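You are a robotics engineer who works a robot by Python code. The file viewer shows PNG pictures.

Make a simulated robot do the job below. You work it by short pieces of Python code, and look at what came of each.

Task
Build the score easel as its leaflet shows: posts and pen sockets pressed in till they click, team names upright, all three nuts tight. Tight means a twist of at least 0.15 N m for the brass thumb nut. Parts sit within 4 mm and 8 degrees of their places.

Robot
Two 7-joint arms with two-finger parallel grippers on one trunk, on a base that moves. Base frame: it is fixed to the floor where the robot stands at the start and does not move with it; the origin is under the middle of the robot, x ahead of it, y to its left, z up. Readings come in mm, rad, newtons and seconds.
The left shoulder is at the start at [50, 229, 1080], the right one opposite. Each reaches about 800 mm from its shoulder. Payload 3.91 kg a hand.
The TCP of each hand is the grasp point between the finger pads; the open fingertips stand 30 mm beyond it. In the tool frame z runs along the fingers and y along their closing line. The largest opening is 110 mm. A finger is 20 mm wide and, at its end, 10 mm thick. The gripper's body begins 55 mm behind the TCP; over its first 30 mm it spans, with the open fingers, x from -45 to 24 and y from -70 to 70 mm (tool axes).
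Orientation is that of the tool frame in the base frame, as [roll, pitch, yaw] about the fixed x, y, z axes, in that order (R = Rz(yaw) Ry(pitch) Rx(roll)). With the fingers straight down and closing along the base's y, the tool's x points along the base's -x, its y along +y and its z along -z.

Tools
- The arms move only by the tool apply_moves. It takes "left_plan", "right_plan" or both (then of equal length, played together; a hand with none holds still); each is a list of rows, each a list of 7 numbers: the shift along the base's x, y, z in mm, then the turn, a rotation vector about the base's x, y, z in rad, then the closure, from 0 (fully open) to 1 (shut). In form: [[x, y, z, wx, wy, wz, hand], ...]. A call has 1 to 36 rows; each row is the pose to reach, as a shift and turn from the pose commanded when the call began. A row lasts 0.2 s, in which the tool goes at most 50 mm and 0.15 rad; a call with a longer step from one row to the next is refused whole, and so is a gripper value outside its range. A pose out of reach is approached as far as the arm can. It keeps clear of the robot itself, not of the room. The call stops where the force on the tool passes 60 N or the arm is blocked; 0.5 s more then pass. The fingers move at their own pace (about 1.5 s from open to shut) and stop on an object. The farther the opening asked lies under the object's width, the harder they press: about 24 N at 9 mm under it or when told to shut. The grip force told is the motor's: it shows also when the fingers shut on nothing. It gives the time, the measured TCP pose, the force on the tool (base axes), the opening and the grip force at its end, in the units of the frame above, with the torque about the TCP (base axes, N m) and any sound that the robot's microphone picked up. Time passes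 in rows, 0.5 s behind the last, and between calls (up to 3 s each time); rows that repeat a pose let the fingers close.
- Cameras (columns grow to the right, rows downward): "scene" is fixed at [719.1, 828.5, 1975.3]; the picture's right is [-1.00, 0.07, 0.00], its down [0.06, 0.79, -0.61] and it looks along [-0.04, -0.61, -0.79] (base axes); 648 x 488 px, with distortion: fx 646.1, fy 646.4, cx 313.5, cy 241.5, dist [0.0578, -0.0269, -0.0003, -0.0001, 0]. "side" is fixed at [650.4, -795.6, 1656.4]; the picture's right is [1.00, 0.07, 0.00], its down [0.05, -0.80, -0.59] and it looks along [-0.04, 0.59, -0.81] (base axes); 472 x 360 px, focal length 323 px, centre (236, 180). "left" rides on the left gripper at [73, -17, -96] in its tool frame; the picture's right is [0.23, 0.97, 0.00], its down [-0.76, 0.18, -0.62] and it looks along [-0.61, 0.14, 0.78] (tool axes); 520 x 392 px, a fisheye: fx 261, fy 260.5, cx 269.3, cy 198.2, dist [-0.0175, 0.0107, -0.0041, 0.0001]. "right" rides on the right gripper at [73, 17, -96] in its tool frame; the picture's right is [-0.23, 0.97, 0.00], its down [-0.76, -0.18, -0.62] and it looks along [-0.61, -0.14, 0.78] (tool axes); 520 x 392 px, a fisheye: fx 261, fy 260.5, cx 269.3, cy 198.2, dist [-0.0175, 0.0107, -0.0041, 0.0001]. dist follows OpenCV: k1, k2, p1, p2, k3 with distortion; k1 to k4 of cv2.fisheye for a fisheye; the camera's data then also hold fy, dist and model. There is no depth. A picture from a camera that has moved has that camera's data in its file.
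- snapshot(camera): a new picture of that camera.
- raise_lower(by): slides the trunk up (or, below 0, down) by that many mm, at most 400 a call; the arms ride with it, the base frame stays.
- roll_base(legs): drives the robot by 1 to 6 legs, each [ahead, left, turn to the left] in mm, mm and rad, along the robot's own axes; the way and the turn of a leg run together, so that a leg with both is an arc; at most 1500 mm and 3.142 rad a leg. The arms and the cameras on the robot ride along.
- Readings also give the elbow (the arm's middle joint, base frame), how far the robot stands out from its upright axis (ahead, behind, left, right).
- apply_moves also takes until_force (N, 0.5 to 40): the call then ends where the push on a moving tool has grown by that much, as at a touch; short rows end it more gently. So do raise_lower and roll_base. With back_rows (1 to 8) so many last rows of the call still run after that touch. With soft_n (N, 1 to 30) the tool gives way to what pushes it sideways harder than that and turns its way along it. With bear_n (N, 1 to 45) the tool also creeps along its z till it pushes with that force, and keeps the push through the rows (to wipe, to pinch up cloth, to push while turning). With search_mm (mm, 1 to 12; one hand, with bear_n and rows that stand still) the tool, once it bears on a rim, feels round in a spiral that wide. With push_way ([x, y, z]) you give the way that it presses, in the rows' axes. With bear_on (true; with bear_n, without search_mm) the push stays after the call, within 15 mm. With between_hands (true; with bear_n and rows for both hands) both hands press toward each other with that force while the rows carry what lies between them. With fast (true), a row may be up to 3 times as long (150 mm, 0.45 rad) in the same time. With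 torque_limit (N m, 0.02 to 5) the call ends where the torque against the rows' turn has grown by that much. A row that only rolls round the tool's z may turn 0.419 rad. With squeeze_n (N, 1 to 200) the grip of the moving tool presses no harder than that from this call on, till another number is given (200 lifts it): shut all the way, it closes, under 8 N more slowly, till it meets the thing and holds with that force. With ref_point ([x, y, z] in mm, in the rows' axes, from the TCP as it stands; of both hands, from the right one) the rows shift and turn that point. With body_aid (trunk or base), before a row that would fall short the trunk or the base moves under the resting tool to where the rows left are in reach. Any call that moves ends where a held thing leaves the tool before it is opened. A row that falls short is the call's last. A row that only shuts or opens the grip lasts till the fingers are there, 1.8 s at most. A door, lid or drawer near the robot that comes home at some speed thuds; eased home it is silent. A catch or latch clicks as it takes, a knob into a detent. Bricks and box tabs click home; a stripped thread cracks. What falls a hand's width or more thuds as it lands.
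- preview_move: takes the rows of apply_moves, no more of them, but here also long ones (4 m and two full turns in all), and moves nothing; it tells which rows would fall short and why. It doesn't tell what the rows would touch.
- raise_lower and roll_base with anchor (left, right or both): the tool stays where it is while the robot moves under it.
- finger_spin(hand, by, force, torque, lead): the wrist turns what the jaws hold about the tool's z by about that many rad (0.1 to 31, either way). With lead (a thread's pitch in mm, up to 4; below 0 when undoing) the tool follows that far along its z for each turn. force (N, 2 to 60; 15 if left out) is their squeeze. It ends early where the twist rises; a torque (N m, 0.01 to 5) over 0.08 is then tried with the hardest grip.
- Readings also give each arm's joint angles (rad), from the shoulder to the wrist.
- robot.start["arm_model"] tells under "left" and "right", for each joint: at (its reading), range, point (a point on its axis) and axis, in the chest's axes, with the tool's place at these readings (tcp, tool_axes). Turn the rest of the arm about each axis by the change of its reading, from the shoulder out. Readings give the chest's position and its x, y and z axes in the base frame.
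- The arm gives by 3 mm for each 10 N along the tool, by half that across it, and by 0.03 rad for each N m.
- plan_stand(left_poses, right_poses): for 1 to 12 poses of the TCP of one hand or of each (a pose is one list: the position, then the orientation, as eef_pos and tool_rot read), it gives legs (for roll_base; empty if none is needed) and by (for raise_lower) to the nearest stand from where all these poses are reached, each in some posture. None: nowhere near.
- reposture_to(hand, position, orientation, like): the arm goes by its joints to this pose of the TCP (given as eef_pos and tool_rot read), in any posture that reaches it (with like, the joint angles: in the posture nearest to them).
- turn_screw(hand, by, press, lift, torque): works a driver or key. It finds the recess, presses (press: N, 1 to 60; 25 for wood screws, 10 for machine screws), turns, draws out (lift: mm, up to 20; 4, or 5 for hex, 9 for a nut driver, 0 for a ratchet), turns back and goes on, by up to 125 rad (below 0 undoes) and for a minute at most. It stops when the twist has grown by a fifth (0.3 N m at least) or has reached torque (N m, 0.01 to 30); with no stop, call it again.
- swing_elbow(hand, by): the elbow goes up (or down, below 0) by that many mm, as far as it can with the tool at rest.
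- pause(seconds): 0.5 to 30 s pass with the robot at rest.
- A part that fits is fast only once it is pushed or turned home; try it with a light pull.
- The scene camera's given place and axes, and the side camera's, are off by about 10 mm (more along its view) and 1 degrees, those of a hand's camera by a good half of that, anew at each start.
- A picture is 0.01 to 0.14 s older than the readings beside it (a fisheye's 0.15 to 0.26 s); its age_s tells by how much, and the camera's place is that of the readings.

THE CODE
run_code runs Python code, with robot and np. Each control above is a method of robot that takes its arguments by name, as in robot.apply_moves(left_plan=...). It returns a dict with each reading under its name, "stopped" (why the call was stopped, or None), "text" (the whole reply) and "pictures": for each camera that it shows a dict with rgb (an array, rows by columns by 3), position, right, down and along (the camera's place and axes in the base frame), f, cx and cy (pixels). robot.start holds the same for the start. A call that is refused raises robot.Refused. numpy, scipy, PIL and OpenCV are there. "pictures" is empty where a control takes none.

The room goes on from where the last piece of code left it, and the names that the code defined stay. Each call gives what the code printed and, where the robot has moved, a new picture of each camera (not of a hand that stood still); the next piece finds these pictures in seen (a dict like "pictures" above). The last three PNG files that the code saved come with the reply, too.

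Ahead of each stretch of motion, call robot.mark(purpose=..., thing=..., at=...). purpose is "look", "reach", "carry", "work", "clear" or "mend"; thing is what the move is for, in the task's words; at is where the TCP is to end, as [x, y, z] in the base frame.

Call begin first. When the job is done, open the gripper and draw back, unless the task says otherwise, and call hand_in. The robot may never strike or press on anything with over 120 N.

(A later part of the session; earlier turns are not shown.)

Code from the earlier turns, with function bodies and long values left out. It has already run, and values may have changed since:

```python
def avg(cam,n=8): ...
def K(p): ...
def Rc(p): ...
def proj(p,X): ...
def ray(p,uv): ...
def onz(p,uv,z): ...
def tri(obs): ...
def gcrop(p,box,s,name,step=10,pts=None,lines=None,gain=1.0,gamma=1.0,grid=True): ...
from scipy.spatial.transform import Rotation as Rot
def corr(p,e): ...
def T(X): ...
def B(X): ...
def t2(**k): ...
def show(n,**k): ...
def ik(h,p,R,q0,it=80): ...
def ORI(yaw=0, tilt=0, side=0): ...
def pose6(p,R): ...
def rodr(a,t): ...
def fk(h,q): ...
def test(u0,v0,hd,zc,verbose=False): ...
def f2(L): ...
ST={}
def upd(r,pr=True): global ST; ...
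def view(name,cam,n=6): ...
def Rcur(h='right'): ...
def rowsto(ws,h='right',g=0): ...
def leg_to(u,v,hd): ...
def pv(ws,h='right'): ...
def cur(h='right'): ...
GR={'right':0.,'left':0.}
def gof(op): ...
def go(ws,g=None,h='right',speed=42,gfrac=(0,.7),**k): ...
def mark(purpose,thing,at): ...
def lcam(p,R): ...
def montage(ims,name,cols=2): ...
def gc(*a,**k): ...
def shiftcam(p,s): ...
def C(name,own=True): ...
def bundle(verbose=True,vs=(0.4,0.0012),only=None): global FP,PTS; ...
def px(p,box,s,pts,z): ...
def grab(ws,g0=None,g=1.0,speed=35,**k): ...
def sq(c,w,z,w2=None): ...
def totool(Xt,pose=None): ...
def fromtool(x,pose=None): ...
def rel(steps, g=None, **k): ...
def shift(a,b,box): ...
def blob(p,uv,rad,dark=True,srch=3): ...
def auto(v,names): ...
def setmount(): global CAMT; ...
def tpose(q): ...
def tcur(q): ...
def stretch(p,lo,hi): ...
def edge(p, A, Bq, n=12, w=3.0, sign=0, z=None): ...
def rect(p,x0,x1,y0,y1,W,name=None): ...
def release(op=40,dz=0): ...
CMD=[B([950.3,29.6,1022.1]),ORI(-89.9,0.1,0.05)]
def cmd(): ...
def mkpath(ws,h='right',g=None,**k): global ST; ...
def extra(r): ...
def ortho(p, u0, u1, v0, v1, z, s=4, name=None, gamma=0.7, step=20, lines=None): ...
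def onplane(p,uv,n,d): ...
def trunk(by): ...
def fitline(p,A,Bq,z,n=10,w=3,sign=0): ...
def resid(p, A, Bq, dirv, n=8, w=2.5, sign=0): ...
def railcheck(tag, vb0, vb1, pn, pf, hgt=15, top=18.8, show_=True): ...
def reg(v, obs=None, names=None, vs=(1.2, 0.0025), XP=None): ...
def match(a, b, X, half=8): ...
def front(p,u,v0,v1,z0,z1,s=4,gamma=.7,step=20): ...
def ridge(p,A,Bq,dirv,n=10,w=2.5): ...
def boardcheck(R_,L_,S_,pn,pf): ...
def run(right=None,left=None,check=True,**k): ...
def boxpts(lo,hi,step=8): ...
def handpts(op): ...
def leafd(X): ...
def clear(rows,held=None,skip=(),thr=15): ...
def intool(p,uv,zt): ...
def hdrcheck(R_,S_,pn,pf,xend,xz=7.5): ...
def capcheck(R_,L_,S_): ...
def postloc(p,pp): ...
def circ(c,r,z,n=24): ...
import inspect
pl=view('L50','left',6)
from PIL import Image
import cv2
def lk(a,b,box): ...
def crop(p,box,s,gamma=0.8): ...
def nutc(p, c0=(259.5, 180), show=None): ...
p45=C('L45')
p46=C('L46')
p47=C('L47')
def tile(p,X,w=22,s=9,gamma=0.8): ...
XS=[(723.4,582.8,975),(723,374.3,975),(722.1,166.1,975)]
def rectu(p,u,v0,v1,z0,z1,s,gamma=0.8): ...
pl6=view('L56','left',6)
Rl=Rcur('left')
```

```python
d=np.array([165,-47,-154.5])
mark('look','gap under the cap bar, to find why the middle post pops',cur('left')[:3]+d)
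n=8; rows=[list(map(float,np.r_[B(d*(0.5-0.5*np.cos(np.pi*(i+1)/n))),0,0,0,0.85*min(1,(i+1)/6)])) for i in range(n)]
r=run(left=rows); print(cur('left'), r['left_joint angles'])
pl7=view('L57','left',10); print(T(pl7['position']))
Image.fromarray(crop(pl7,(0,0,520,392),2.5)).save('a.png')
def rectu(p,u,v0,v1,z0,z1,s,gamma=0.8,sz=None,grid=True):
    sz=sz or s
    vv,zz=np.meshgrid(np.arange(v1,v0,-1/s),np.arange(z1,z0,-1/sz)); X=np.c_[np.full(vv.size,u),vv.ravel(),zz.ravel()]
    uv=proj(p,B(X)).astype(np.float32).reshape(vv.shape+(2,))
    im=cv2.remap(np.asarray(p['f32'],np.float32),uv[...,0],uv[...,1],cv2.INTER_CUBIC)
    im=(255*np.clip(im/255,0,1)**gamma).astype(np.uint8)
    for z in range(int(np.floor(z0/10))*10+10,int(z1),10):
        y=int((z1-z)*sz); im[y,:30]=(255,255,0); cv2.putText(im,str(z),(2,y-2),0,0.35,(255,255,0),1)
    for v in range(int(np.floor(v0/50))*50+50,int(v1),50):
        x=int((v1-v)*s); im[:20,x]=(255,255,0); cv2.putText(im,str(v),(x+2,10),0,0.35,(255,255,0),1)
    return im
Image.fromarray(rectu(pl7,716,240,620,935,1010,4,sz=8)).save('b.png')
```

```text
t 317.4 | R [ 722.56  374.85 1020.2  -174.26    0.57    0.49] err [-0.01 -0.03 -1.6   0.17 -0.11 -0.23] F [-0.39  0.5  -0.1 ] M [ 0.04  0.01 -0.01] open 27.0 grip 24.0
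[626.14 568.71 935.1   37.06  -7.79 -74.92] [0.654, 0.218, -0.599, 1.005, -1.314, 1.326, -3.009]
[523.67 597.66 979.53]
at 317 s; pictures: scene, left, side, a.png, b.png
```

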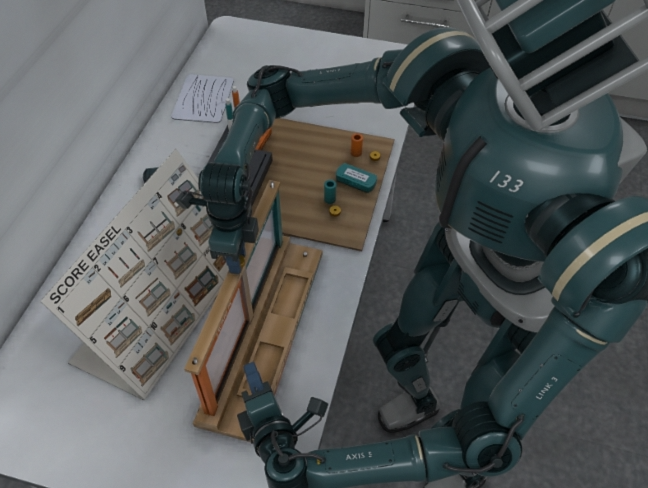

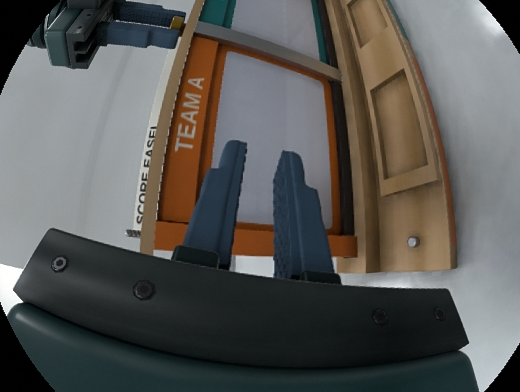

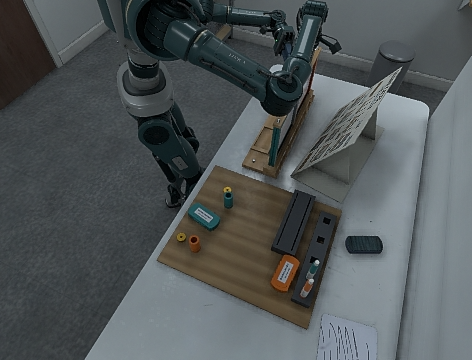

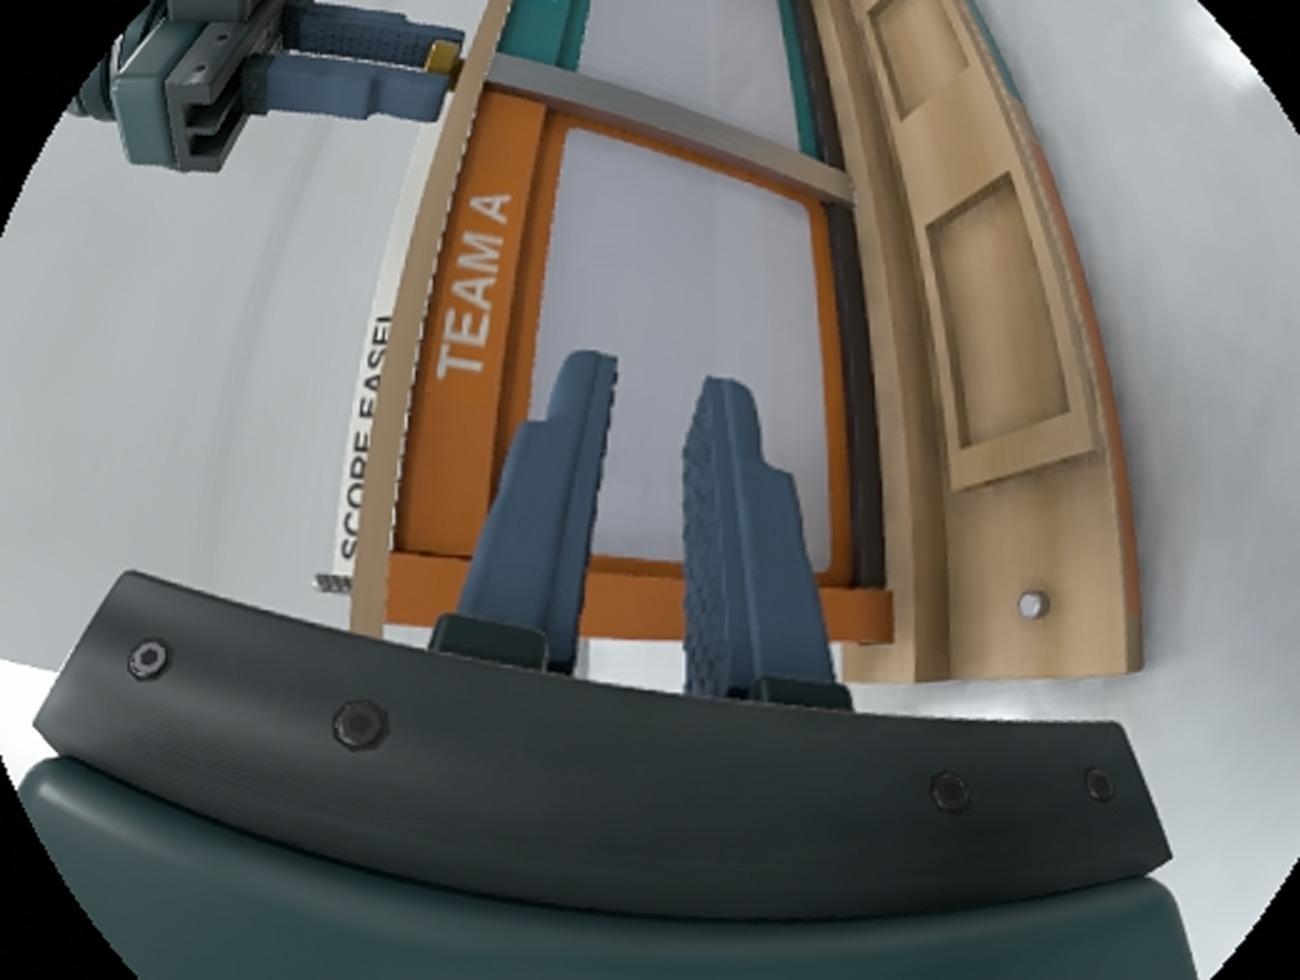

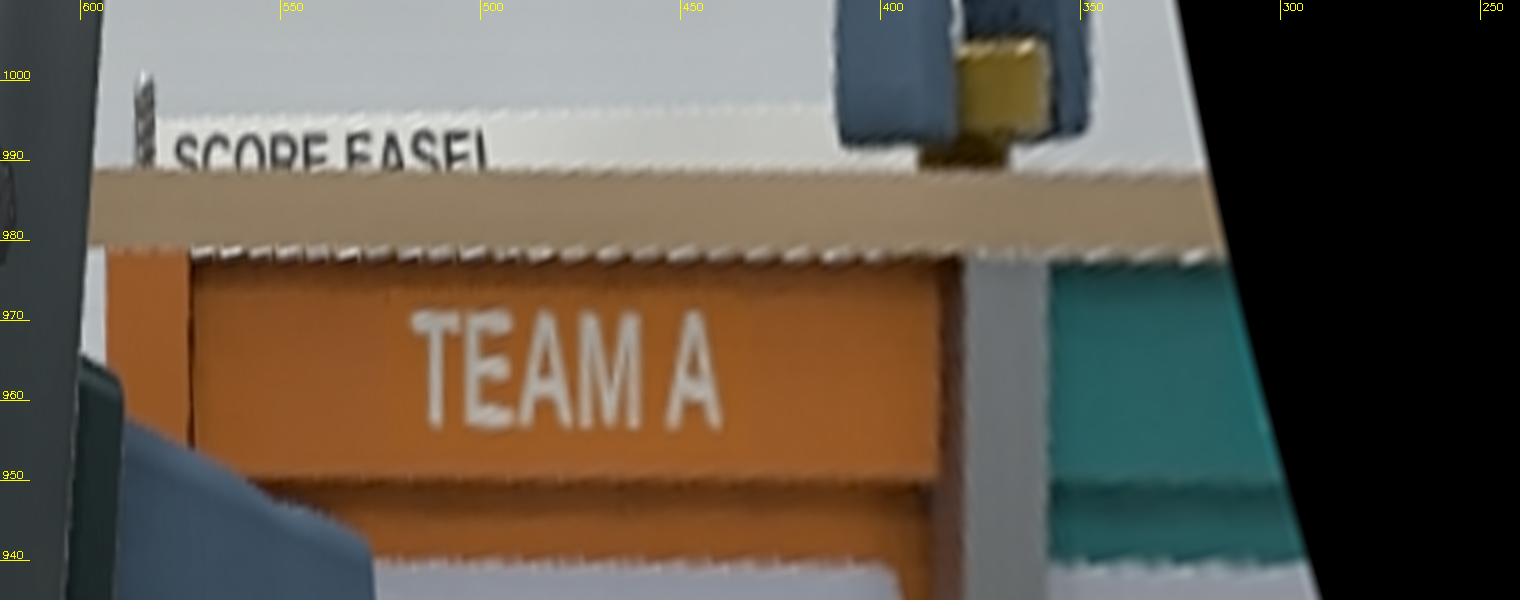

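```python
Image.fromarray(crop(pl7,(160,0,220,56),18,1.0)).save('a.png')
Image.fromarray(crop(pl7,(120,195,180,255),16,1.0)).save('b.png')
# brightness profile across the joint, averaged along v
def prof(p,u,v0,v1,z0=972,z1=984,ch=None):
    zs=np.arange(z0,z1,0.25); vs=np.arange(v0,v1,0.25); vv,zz=np.meshgrid(vs,zs)
    uv=proj(p,B(np.c_[np.full(vv.size,u),vv.ravel(),zz.ravel()])).astype(np.float32).reshape(vv.shape+(2,))
    im=cv2.remap(np.asarray(p['f32'],np.float32),uv[...,0],uv[...,1],cv2.INTER_LINEAR)
    return zs,im.mean(1)
for nm,(u,v0,v1) in dict(postL=(712,574,591),A1=(716,540,565),A2=(716,395,440),postM=(712,365,383),B=(716,320,352)).items():
    zs,pr=prof(pl7,u,v0,v1); print(nm,np.round(pr[::2,2]).astype(int).tolist())
```

```text
postL [26, 26, 27, 27, 27, 27, 27, 27, 27, 28, 28, 30, 37, 49, 62, 71, 75, 76, 77, 77, 77, 77, 77, 76]
A1 [21, 22, 22, 21, 18, 16, 14, 12, 11, 11, 12, 27, 60, 107, 111, 87, 79, 77, 77, 77, 77, 77, 77, 78]
A2 [21, 21, 19, 18, 17, 16, 16, 15, 14, 14, 20, 38, 66, 84, 86, 82, 80, 79, 79, 79, 79, 80, 81, 81]
postM [91, 91, 91, 90, 90, 89, 88, 87, 85, 84, 84, 88, 92, 92, 87, 81, 77, 75, 75, 75, 75, 75, 76, 76]
B [62, 59, 56, 53, 50, 47, 44, 41, 38, 38, 48, 69, 88, 93, 88, 82, 78, 76, 76, 75, 75, 76, 76, 76]
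at 317 s; pictures: a.png, b.png
```

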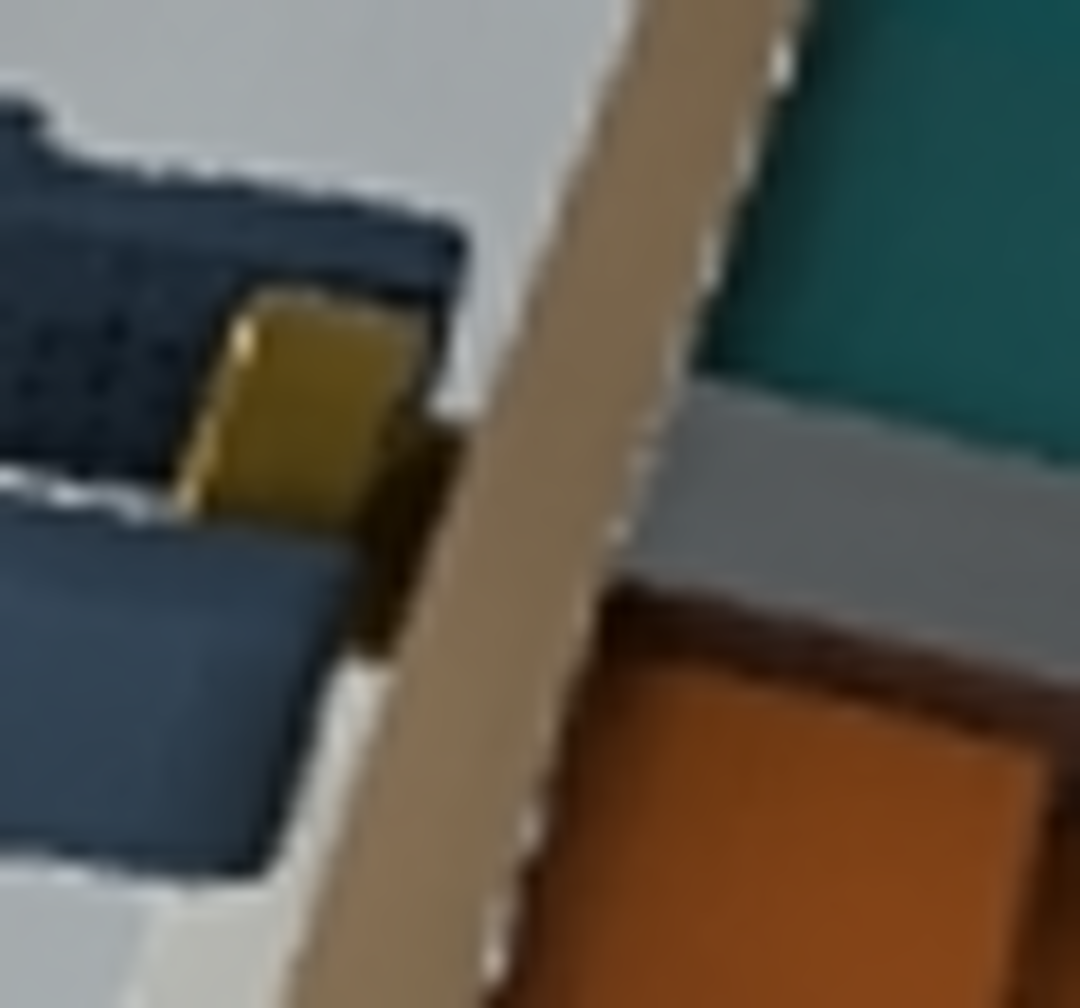

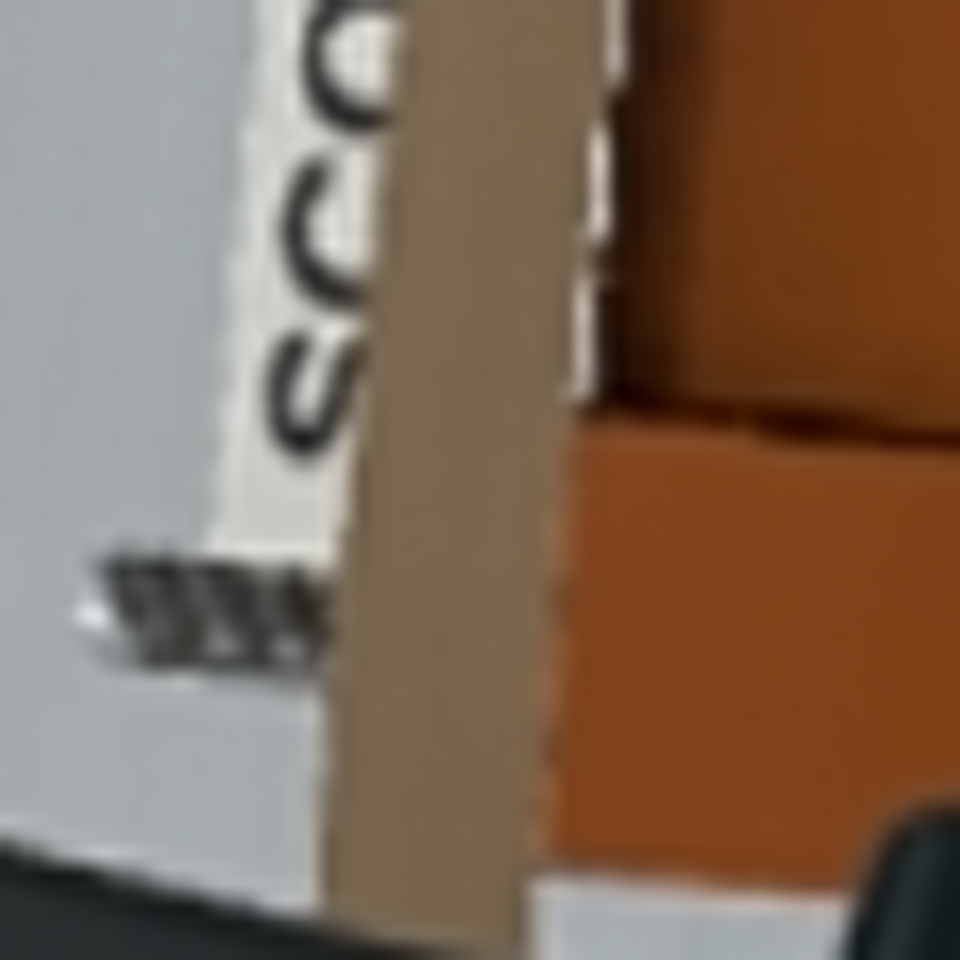

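```python
mark('mend','left post, pressed fully down through the cap bar',(723.2,582.8,1019))
rows=[[0,0,0,0,0,0,gof(36)]]
ws=[(722.6,376,1038,-174.4),(722.8,420,1050,-175),(723.2,555,1048,-178),(723.2,582,1036,-179),(723.2,582.8,1023.5,-179)]
rr=mkpath(ws,g=None,speed=38)
n=len(rr)
for i,x in enumerate(rr): x[6]=float(np.interp(i,[0,2,n-4],[gof(36),gof(36),gof(18)]))
rows+=rr
clear(rows,skip=('easel','studs'))
print(np.round([T(CMD[0]+np.array(x[:3])) for x in rows],1))
print(robot.preview_move(right_plan=rows)['text'])
```

```text
rows 10 close: {('hand', 'studM'): (4.4, 0.5), ('hand', 'studL'): (4.7, 9.5)}
[[ 722.6  374.9 1021.8]
 [ 722.6  376.7 1039.4]
 [ 722.7  403.9 1048.7]
 [ 722.9  436.2 1050. ]
 [ 723.   468.7 1049.8]
 [ 723.1  501.1 1049.4]
 [ 723.2  533.5 1048.7]
 [ 723.2  565.7 1046.1]
 [ 723.2  582.4 1033.2]
 [ 723.2  582.8 1023.5]]
every row is in reach
at 317 s; pictures: scene, side
```

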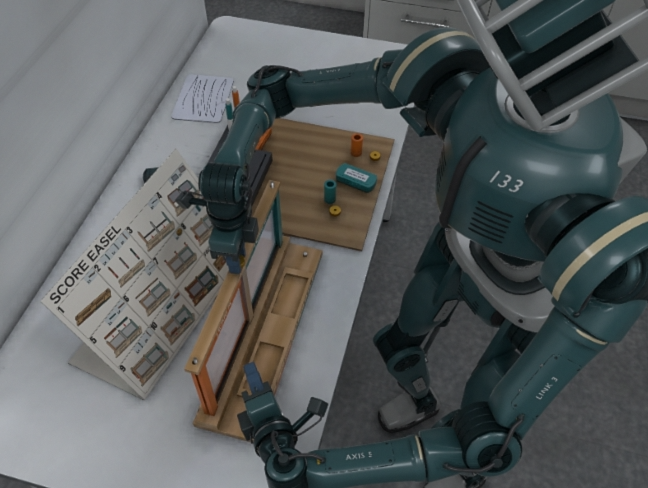

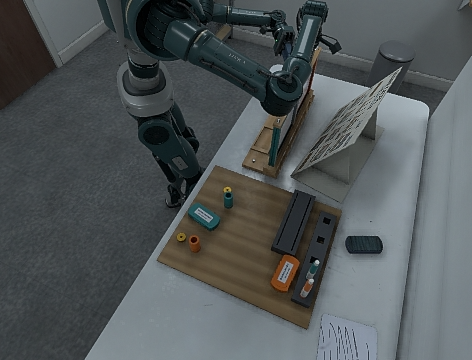

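```python
def absrows(ws,gs):
    # explicit rows from table poses (u,v,z,yaw[,tilt,side])
    out=[]
    for w,g in zip(ws,gs):
        R=ORI(*w[3:]); out.append(list(map(float,np.r_[B(w[:3])-CMD[0],Rot.from_matrix(R@CMD[1].T).as_rotvec(),g])))
    return out
ws=[(722.6,375,1034,-174.4),(722.6,378,1048,-174.6),(722.7,400,1054,-175),(722.8,436,1055,-175.6),(722.9,475,1055,-176.3),(723,514,1055,-177),(723.1,551,1054,-177.8),(723.2,576,1050,-178.6),(723.2,582.5,1041,-179),(723.2,582.8,1030,-179),(723.2,582.8,1023.5,-179)]
gs=[gof(36)]*3+[gof(x) for x in (32,28,24,21,19,19,19,19)]
rows=[[0,0,0,0,0,0,gof(36)]]+absrows(ws,gs)
r=run(rows)
pl8=view('L58','left',10); pr8=view('R58','right',6); print(tcur(pr8))
Image.fromarray(rectu(pl8,716,300,620,935,1010,4,sz=8)).save('b.png')
def gaps(p):
    for nm,(u,v0,v1) in dict(postL=(712,574,591),A1=(716,540,565),A15=(716,465,520),A2=(716,395,440),postM=(712,365,383),B=(716,320,352)).items():
        zs,pr=prof(p,u,v0,v1); print(nm,np.round(pr[14:36:2,2]).astype(int).tolist())
gaps(pl7); gaps(pl8)
```

```text
t 320.4 | R [ 724.    583.07 1022.   -178.67    0.17   -0.09] err [ 0.7   0.23 -1.32  0.29  0.15 -0.08] F [-0.55  0.65 -0.2 ] M [-0.01 -0.    0.  ] open 19.1 grip 0.1
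[ 724.4   582.71 1021.59 -178.73    0.17   -0.14]
postL [27, 27, 28, 28, 30, 37, 49, 62, 71, 75, 76]
A1 [12, 11, 11, 12, 27, 60, 107, 111, 87, 79, 77]
A15 [13, 13, 13, 16, 34, 70, 98, 96, 83, 77, 75]
A2 [15, 14, 14, 20, 38, 66, 84, 86, 82, 80, 79]
postM [87, 85, 84, 84, 88, 92, 92, 87, 81, 77, 75]
B [41, 38, 38, 48, 69, 88, 93, 88, 82, 78, 76]
postL [26, 26, 26, 26, 29, 35, 48, 60, 68, 71, 72]
A1 [12, 11, 10, 12, 27, 59, 101, 100, 79, 73, 71]
A15 [12, 12, 13, 15, 30, 62, 89, 88, 76, 70, 69]
A2 [14, 13, 13, 17, 30, 54, 76, 82, 79, 76, 75]
postM [85, 84, 83, 82, 84, 90, 92, 89, 82, 77, 74]
B [41, 38, 36, 39, 51, 70, 85, 88, 85, 81, 78]
at 320 s; pictures: scene, right, side, b.png
```

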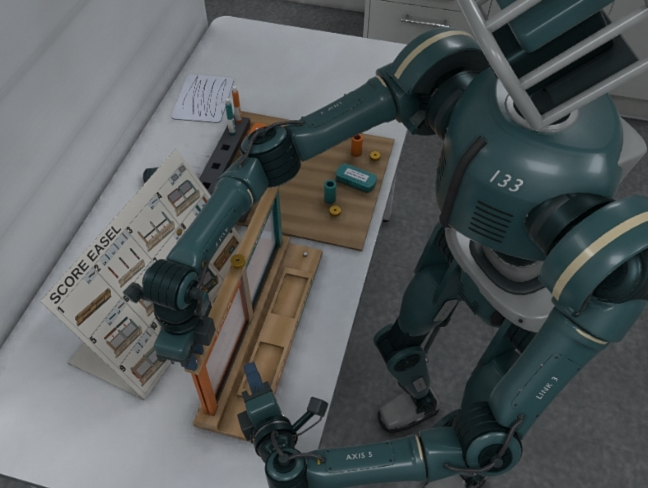

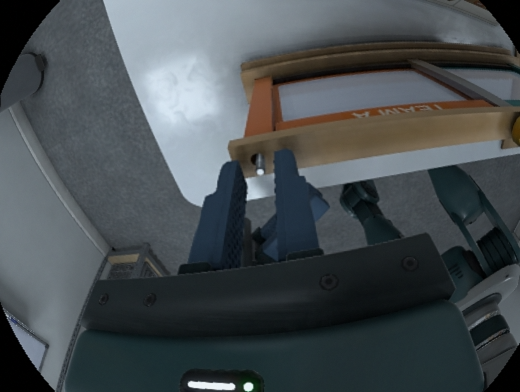

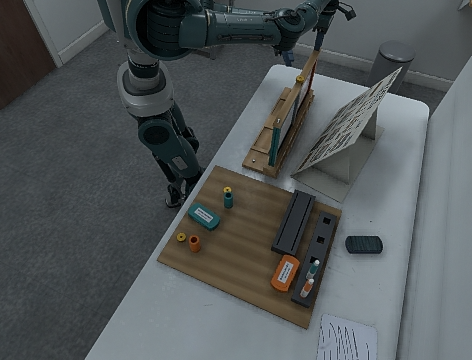

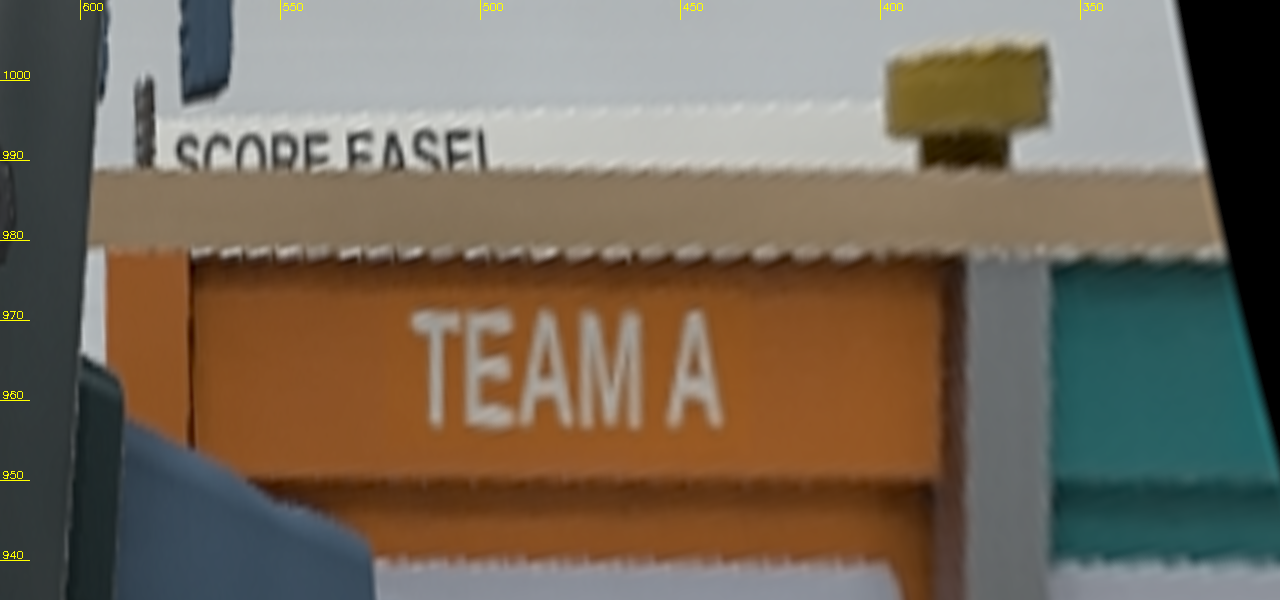

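```python
pl8=view('L58','left',10); pr8=view('R58','right',6)
i0=rectu(pl8,716,300,620,960,1010,4,sz=8)
r=rel([(-0.5,0,-z) for z in (2,4,5.5,7,8.5,10,11.5,12.5,12.5,12.5)],until_force=32)
print(T(r.get('right_mean force',[0,0,0])))
pl9=view('L59','left',10)
Image.fromarray(np.vstack([i0,rectu(pl9,716,300,620,960,1010,4,sz=8)])).save('b.png')
gaps(pl8); gaps(pl9)
```

```text
t 322.6 | R [ 723.66  582.52 1017.   -178.67   -0.11   -0.03] err [ 0.87 -0.31  6.18  0.29 -0.14 -0.02] F [ 1.33 -0.16 14.5 ] M [-0.28  0.01  0.01] open 19.3 grip 0.9
   >> heard: snap
[ 1.24 -1.52 14.54]
postL [27, 27, 27, 28, 30, 37, 50, 62, 70, 74, 75]
A1 [12, 11, 11, 13, 29, 62, 104, 103, 82, 76, 74]
A15 [13, 13, 13, 16, 31, 64, 93, 92, 79, 73, 71]
A2 [15, 14, 14, 18, 31, 56, 79, 85, 82, 79, 78]
postM [88, 87, 86, 85, 87, 93, 96, 92, 85, 80, 77]
B [43, 39, 37, 41, 53, 73, 88, 92, 88, 84, 81]
postL [26, 26, 27, 32, 46, 59, 67, 71, 73, 74, 74]
A1 [11, 11, 14, 32, 64, 90, 82, 74, 72, 72, 72]
A15 [13, 13, 16, 31, 62, 81, 80, 74, 71, 70, 70]
A2 [14, 13, 17, 34, 62, 81, 83, 79, 77, 76, 76]
postM [87, 85, 85, 87, 91, 92, 88, 83, 78, 75, 75]
B [40, 37, 40, 54, 77, 93, 94, 88, 83, 80, 79]
at 323 s; pictures: scene, right, side, b.png
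```

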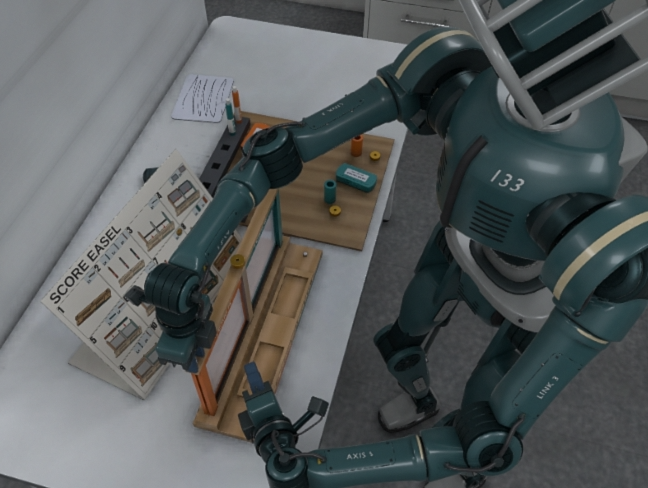

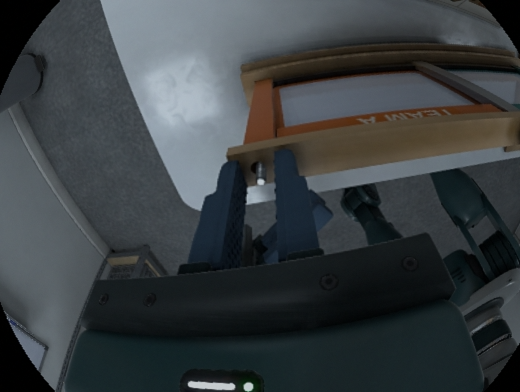

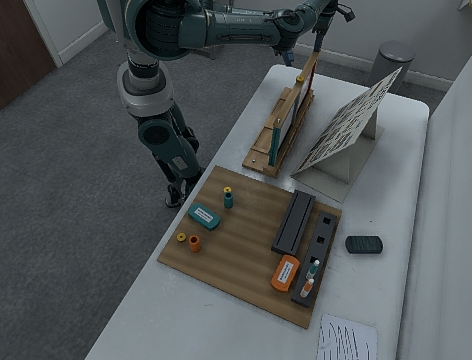

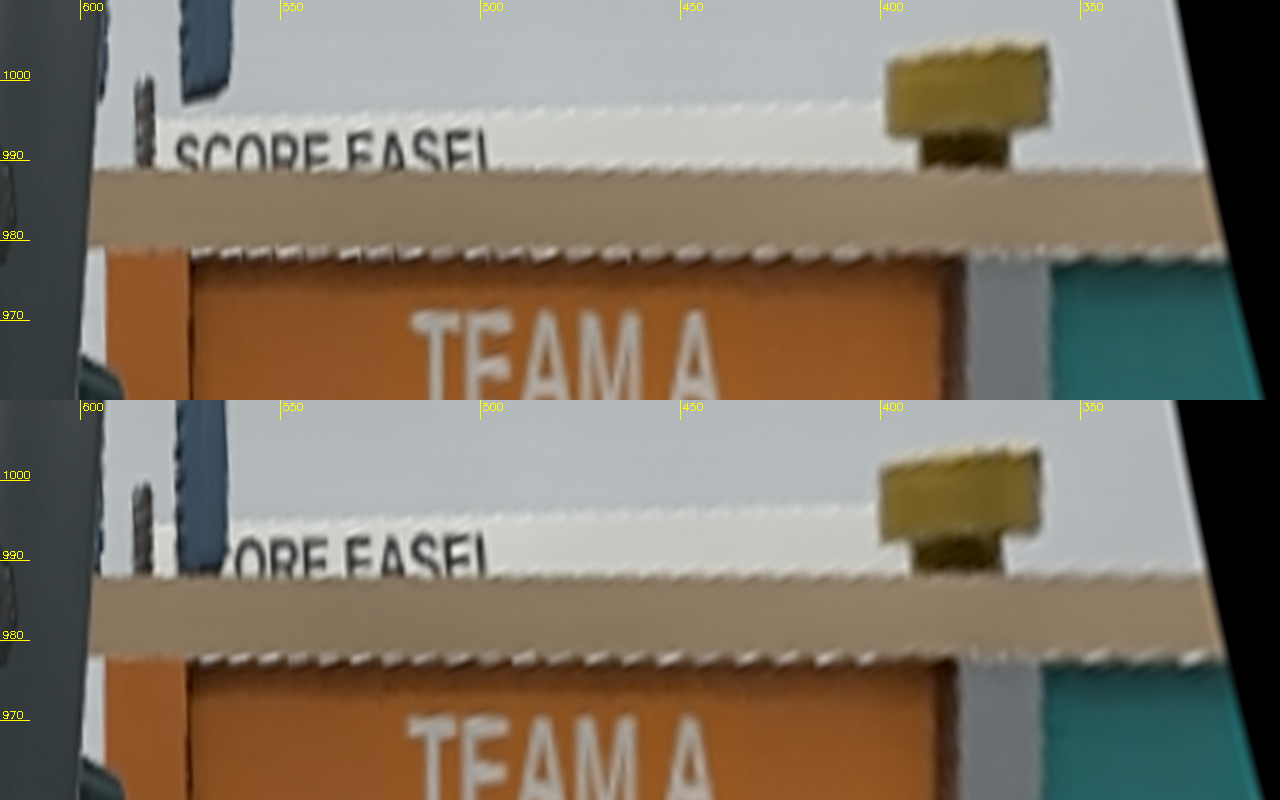

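```python
r=rel([(0,-0.3,-z) for z in (1.5,3,3,3)],until_force=20)
pl10=view('L60','left',10)
r=rel([(0,0,z) for z in (2,4,6,8,10,12,14,14,14)])
pl11=view('L61','left',10)
Image.fromarray(np.vstack([rectu(p,716,300,620,960,1010,4,sz=8) for p in (pl10,pl11)])).save('b.png')
gaps(pl10); gaps(pl11)
```

```text
t 323.6 | R [ 723.7   582.42 1017.   -178.67   -0.23   -0.09] err [ 0.9  -0.11  9.18  0.29 -0.25 -0.08] F [ 1.03  0.69 19.1 ] M [-0.3   0.04 -0.01] open 18.9 grip 0.0
t 325.5 | R [ 723.3   582.92 1020.6  -178.78    0.17   -0.21] err [ 0.51  0.39 -1.22  0.18  0.15 -0.19] F [0.39 0.67 0.2 ] M [ 0.03  0.01 -0.01] open 19.0 grip 0.0
   >> heard: pop
postL [24, 24, 25, 32, 44, 57, 65, 68, 70, 71, 71]
A1 [10, 10, 16, 37, 70, 90, 78, 71, 69, 69, 69]
A15 [12, 12, 16, 36, 67, 83, 77, 71, 68, 68, 68]
A2 [12, 12, 17, 35, 61, 79, 81, 77, 74, 73, 73]
postM [83, 82, 82, 87, 92, 92, 86, 79, 74, 72, 72]
B [37, 35, 38, 52, 73, 87, 89, 84, 80, 77, 75]
postL [25, 26, 29, 37, 51, 63, 68, 71, 73, 73, 74]
A1 [10, 12, 25, 55, 94, 96, 78, 73, 71, 71, 71]
A15 [13, 14, 25, 52, 81, 85, 76, 71, 70, 69, 70]
A2 [13, 15, 26, 50, 74, 82, 80, 77, 76, 75, 75]
postM [85, 84, 86, 91, 94, 91, 84, 79, 76, 75, 74]
B [36, 37, 48, 68, 86, 91, 87, 82, 79, 78, 77]
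at 326 s; pictures: scene, right, side, b.png
```

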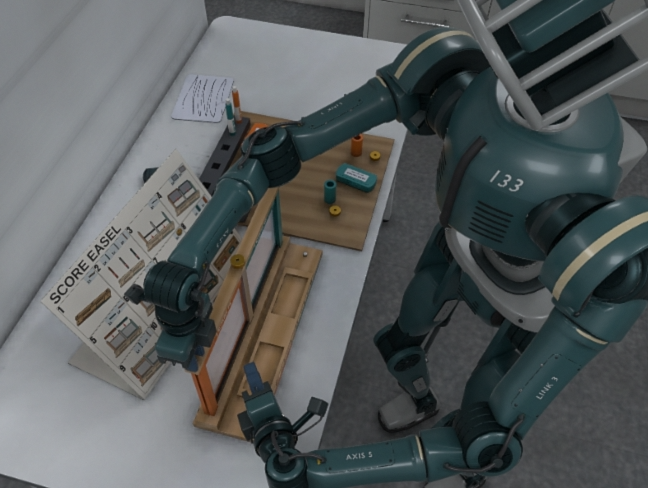

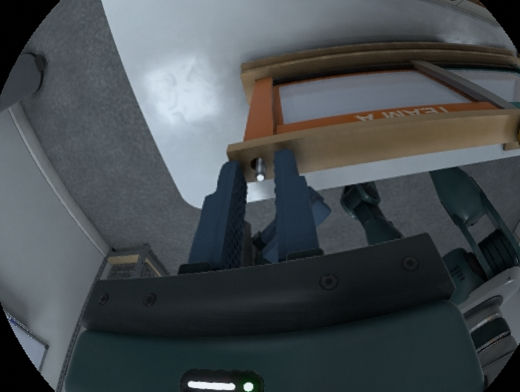

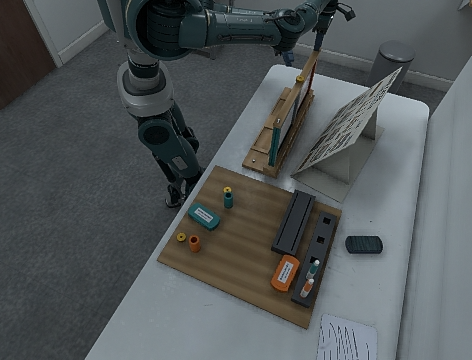

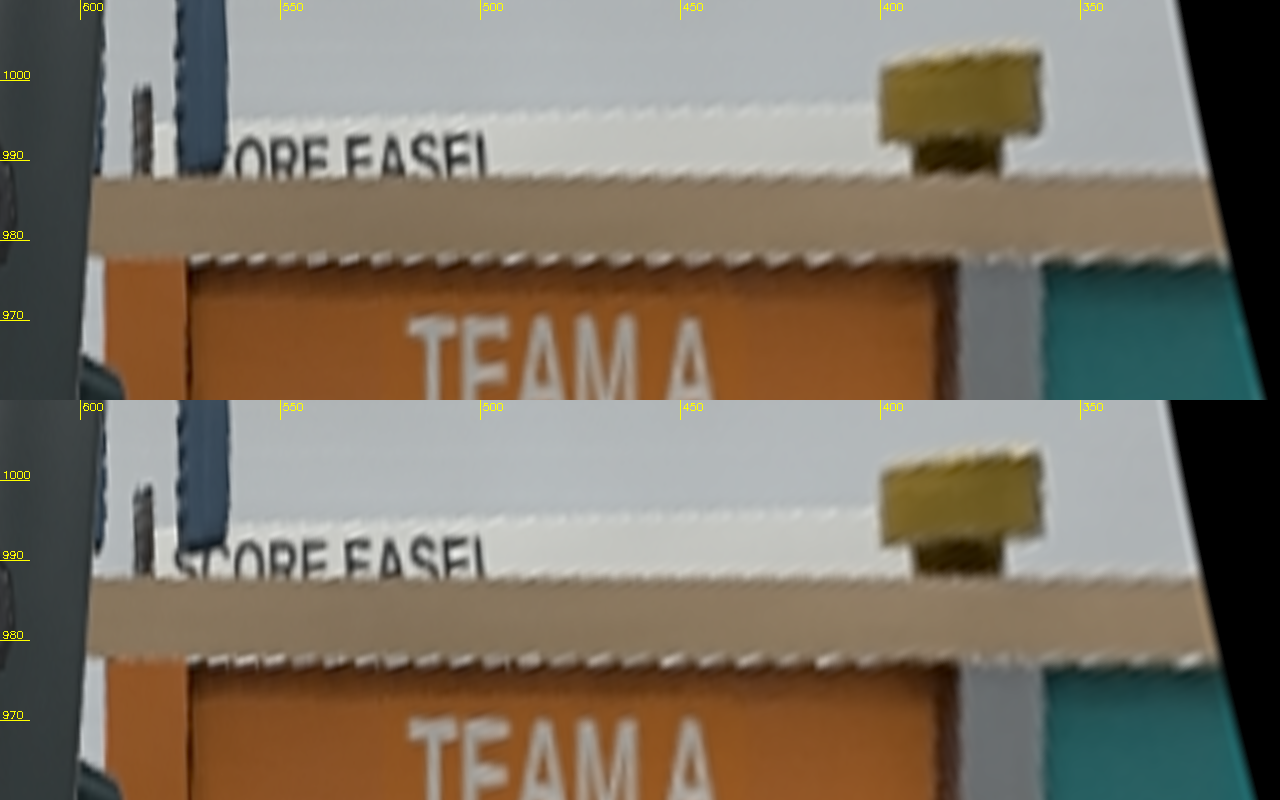

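```python
mark('mend','brass thumb nut on the middle stud, to feel its twist',(723,374.6,1022))
ws=[(723,582.6,1034,-179),(723,579,1048,-178.8),(723,557,1054,-178.3),(723,521,1055,-177.7),(723,482,1055,-177),(723,443,1055,-176.3),(723,406,1054,-175.6),(723,381,1051,-175),(723,374.9,1043,-174.4),(723,374.6,1031,-174.4),(723,374.6,1022.3,-174.4),(723,374.6,1022.3,-174.4),(723,374.6,1022.3,-174.4)]
gs=[gof(x) for x in (19,19,23,28,33,38,38,38,38,38,38,38)]+[1.0]
r=run(absrows(ws,gs)); print(r['right_joint angles'])
pl12=view('L62','left',10); pr12=view('R62','right',6)
o=nutc(pr12); print(o.tolist(),np.ravel(intool(pr12,o[-1,:2],19.5)))
gaps(pl12)
gcrop(pr12,(220,140,300,220),10,'c.png',grid=False)
```

```text
t 328.8 | R [ 722.83  374.42 1022.2  -174.43   -0.11   -0.15] err [-0.15 -0.16 -0.09 -0.03 -0.1  -0.13] F [ 0.69  1.31 -0.1 ] M [0.04 0.   0.01] open 26.9 grip 23.8
[1.197, 0.799, -1.234, 1.833, -1.806, 1.693, 1.609]
[[260.62, 178.51, 40.14, 42.62], [259.46, 178.91, 11.47, 13.6]] [-0.11 -0.03 19.5 ]
postL [27, 28, 30, 36, 47, 60, 70, 74, 75, 76, 76]
A1 [11, 11, 23, 54, 102, 112, 87, 78, 76, 76, 76]
A15 [13, 14, 25, 56, 92, 101, 87, 78, 75, 75, 75]
A2 [13, 15, 24, 47, 74, 87, 85, 81, 79, 78, 78]
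postM [84, 83, 83, 87, 92, 92, 86, 80, 76, 74, 74]
B [38, 37, 45, 60, 78, 86, 85, 80, 77, 75, 74]
at 329 s; pictures: scene, right, side, c.png
```

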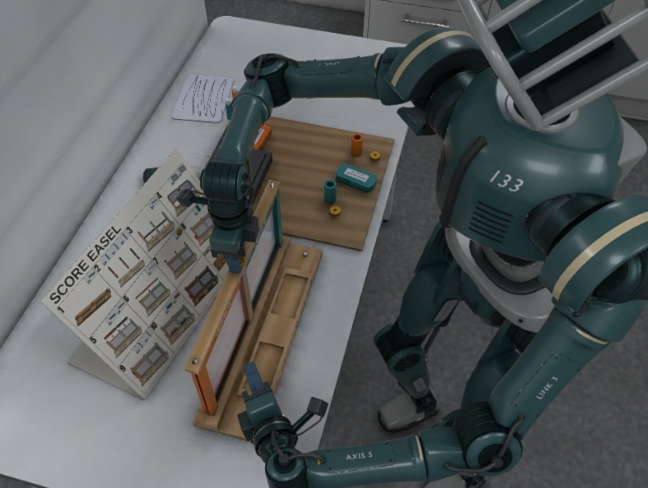

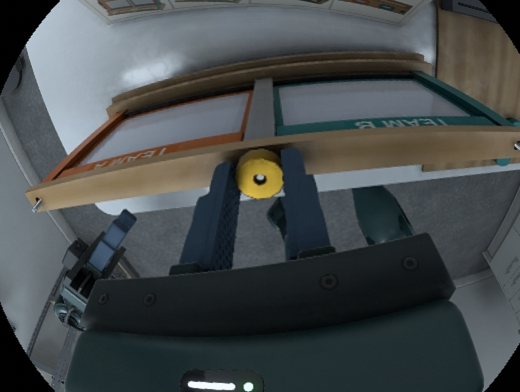

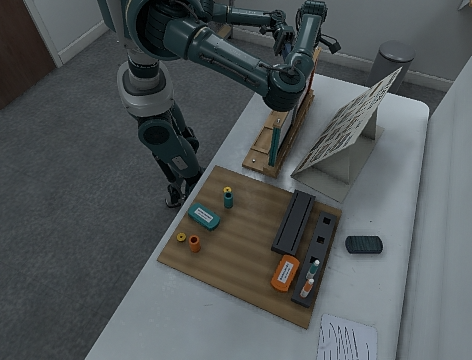

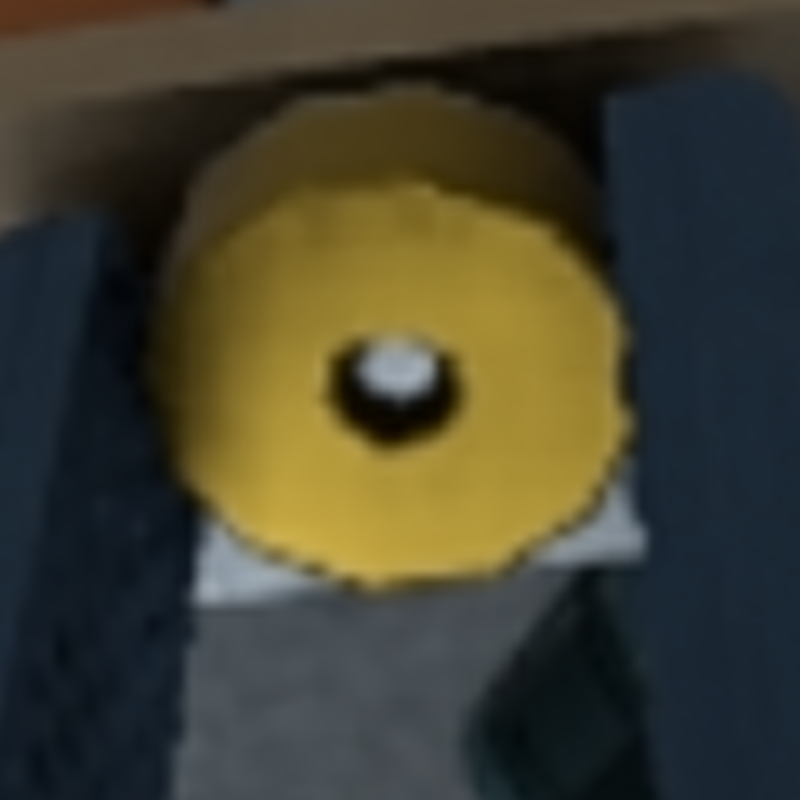

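```python
def twist(ang,n,**k):
    # clockwise from above is positive
    return run([[0,0,0,0,0,float(-ang*(i+1)/n),GR['right']] for i in range(n)],**k)
for i in range(4):
    r=twist(0.07,3,torque_limit=0.19)
    if r['stopped'] or r['right_torque'][2]>0.19: break
pl13=view('L63','left',10); pr13=view('R63','right',6)
gaps(pl13)
Image.fromarray(np.hstack([crop(p,(220,140,300,220),8,1.0) for p in (pr12,pr13)])).save('c.png')
```

```text
t 330.0 | R [ 722.64  374.35 1022.2  -177.98   -0.23   -0.09] err [-0.34 -0.23 -0.09  0.43 -0.22 -0.07] F [0.3  0.64 2.7 ] M [ 0.03 -0.03  0.15] open 26.9 grip 23.8
t 330.8 | R [ 722.96  374.36 1022.1   177.78   -0.17   -0.15] err [-0.02 -0.22 -0.19  0.2  -0.16 -0.13] F [-0.03  0.09  3.  ] M [ 0.   -0.01  0.11] open 27.1 grip 23.7
t 331.8 | R [ 723.27  374.36 1021.9   173.71   -0.23   -0.09] err [ 0.29 -0.21 -0.39  0.15 -0.22 -0.07] F [-0.11 -0.57  2.8 ] M [-0.02  0.05  0.01] open 26.2 grip 23.5
t 332.7 | R [ 723.4   374.3  1021.7   169.53   -0.17   -0.03] err [ 0.42 -0.27 -0.59 -0.03 -0.16 -0.02] F [0.62 0.33 0.6 ] M [ 0.02 -0.    0.01] open 26.1 grip 23.6
postL [27, 28, 30, 38, 50, 63, 71, 74, 75, 76, 76]
A1 [10, 12, 27, 61, 107, 110, 85, 77, 76, 76, 76]
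A15 [13, 15, 26, 57, 91, 96, 84, 77, 75, 75, 75]
A2 [14, 16, 27, 51, 77, 87, 84, 80, 78, 77, 77]
postM [84, 83, 85, 90, 94, 93, 86, 79, 76, 75, 74]
B [37, 37, 46, 64, 82, 89, 86, 80, 77, 75, 75]
at 333 s; pictures: scene, right, side, c.png
```

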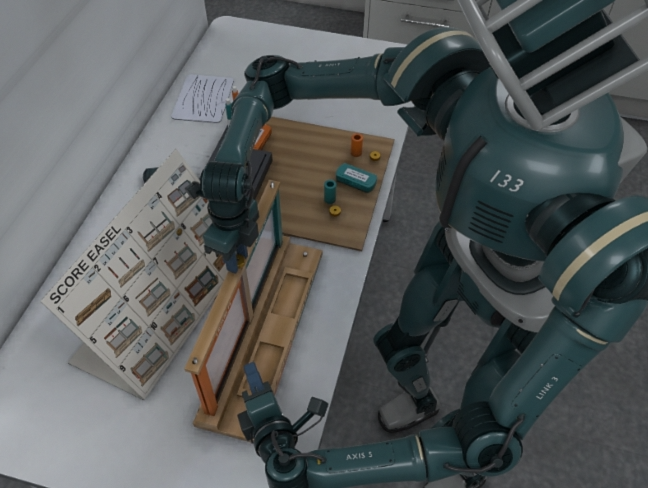

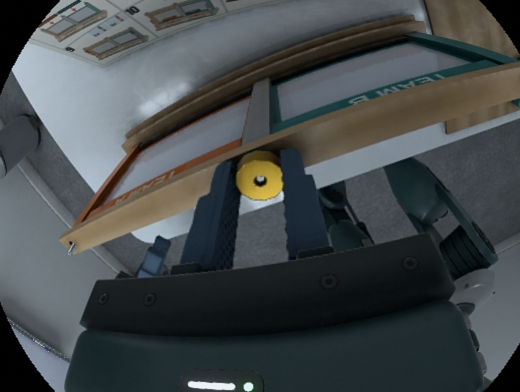

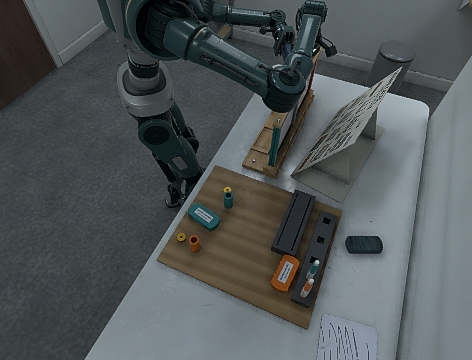

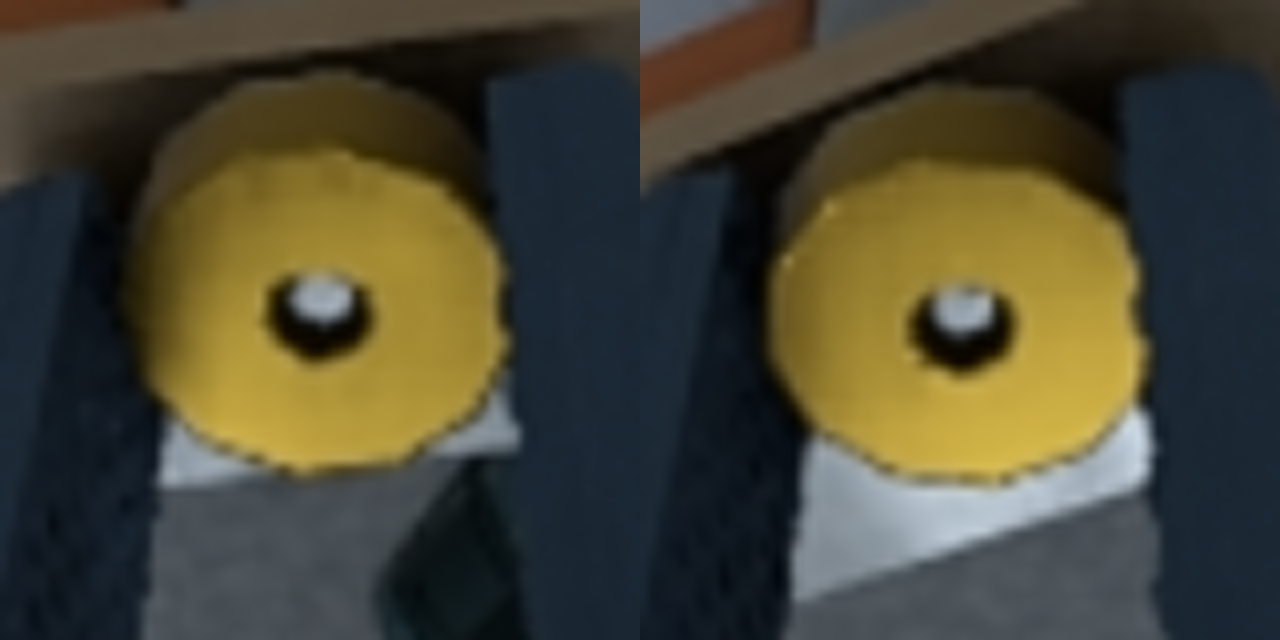

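```python
for i in range(4):
    r=twist(0.05,3,torque_limit=0.2)
    if r['stopped'] or r['right_torque'][2]>0.18: break
pl14=view('L64','left',10); pr14=view('R64','right',6)
gaps(pl14)
Image.fromarray(np.hstack([crop(p,(220,140,300,220),8,1.0) for p in (pr13,pr14)])).save('c.png')
```

```text
t 333.5 | R [ 722.31  373.8  1020.4   167.24   -0.23   -0.03] err [-0.67 -0.78 -1.89  0.55 -0.22 -0.02] F [-0.16 -1.33  3.4 ] M [-0.02  0.    0.15] open 26.3 grip 24.2
t 334.3 | R [ 721.92  373.98 1020.4   164.31   -0.29    0.03] err [-1.06 -0.6  -1.89  0.49 -0.27  0.05] F [ 0.25 -0.97 -0.1 ] M [-0.02 -0.02  0.27] open 25.9 grip 24.1
postL [27, 27, 30, 37, 48, 62, 71, 75, 76, 76, 77]
A1 [11, 12, 24, 56, 103, 113, 87, 78, 76, 76, 76]
A15 [13, 14, 24, 52, 88, 96, 86, 78, 75, 75, 75]
A2 [13, 15, 24, 46, 73, 86, 85, 81, 79, 78, 78]
postM [86, 84, 84, 88, 92, 92, 86, 80, 76, 75, 74]
B [37, 37, 44, 61, 80, 89, 86, 81, 77, 75, 74]
at 334 s; pictures: scene, right, side, c.png
```

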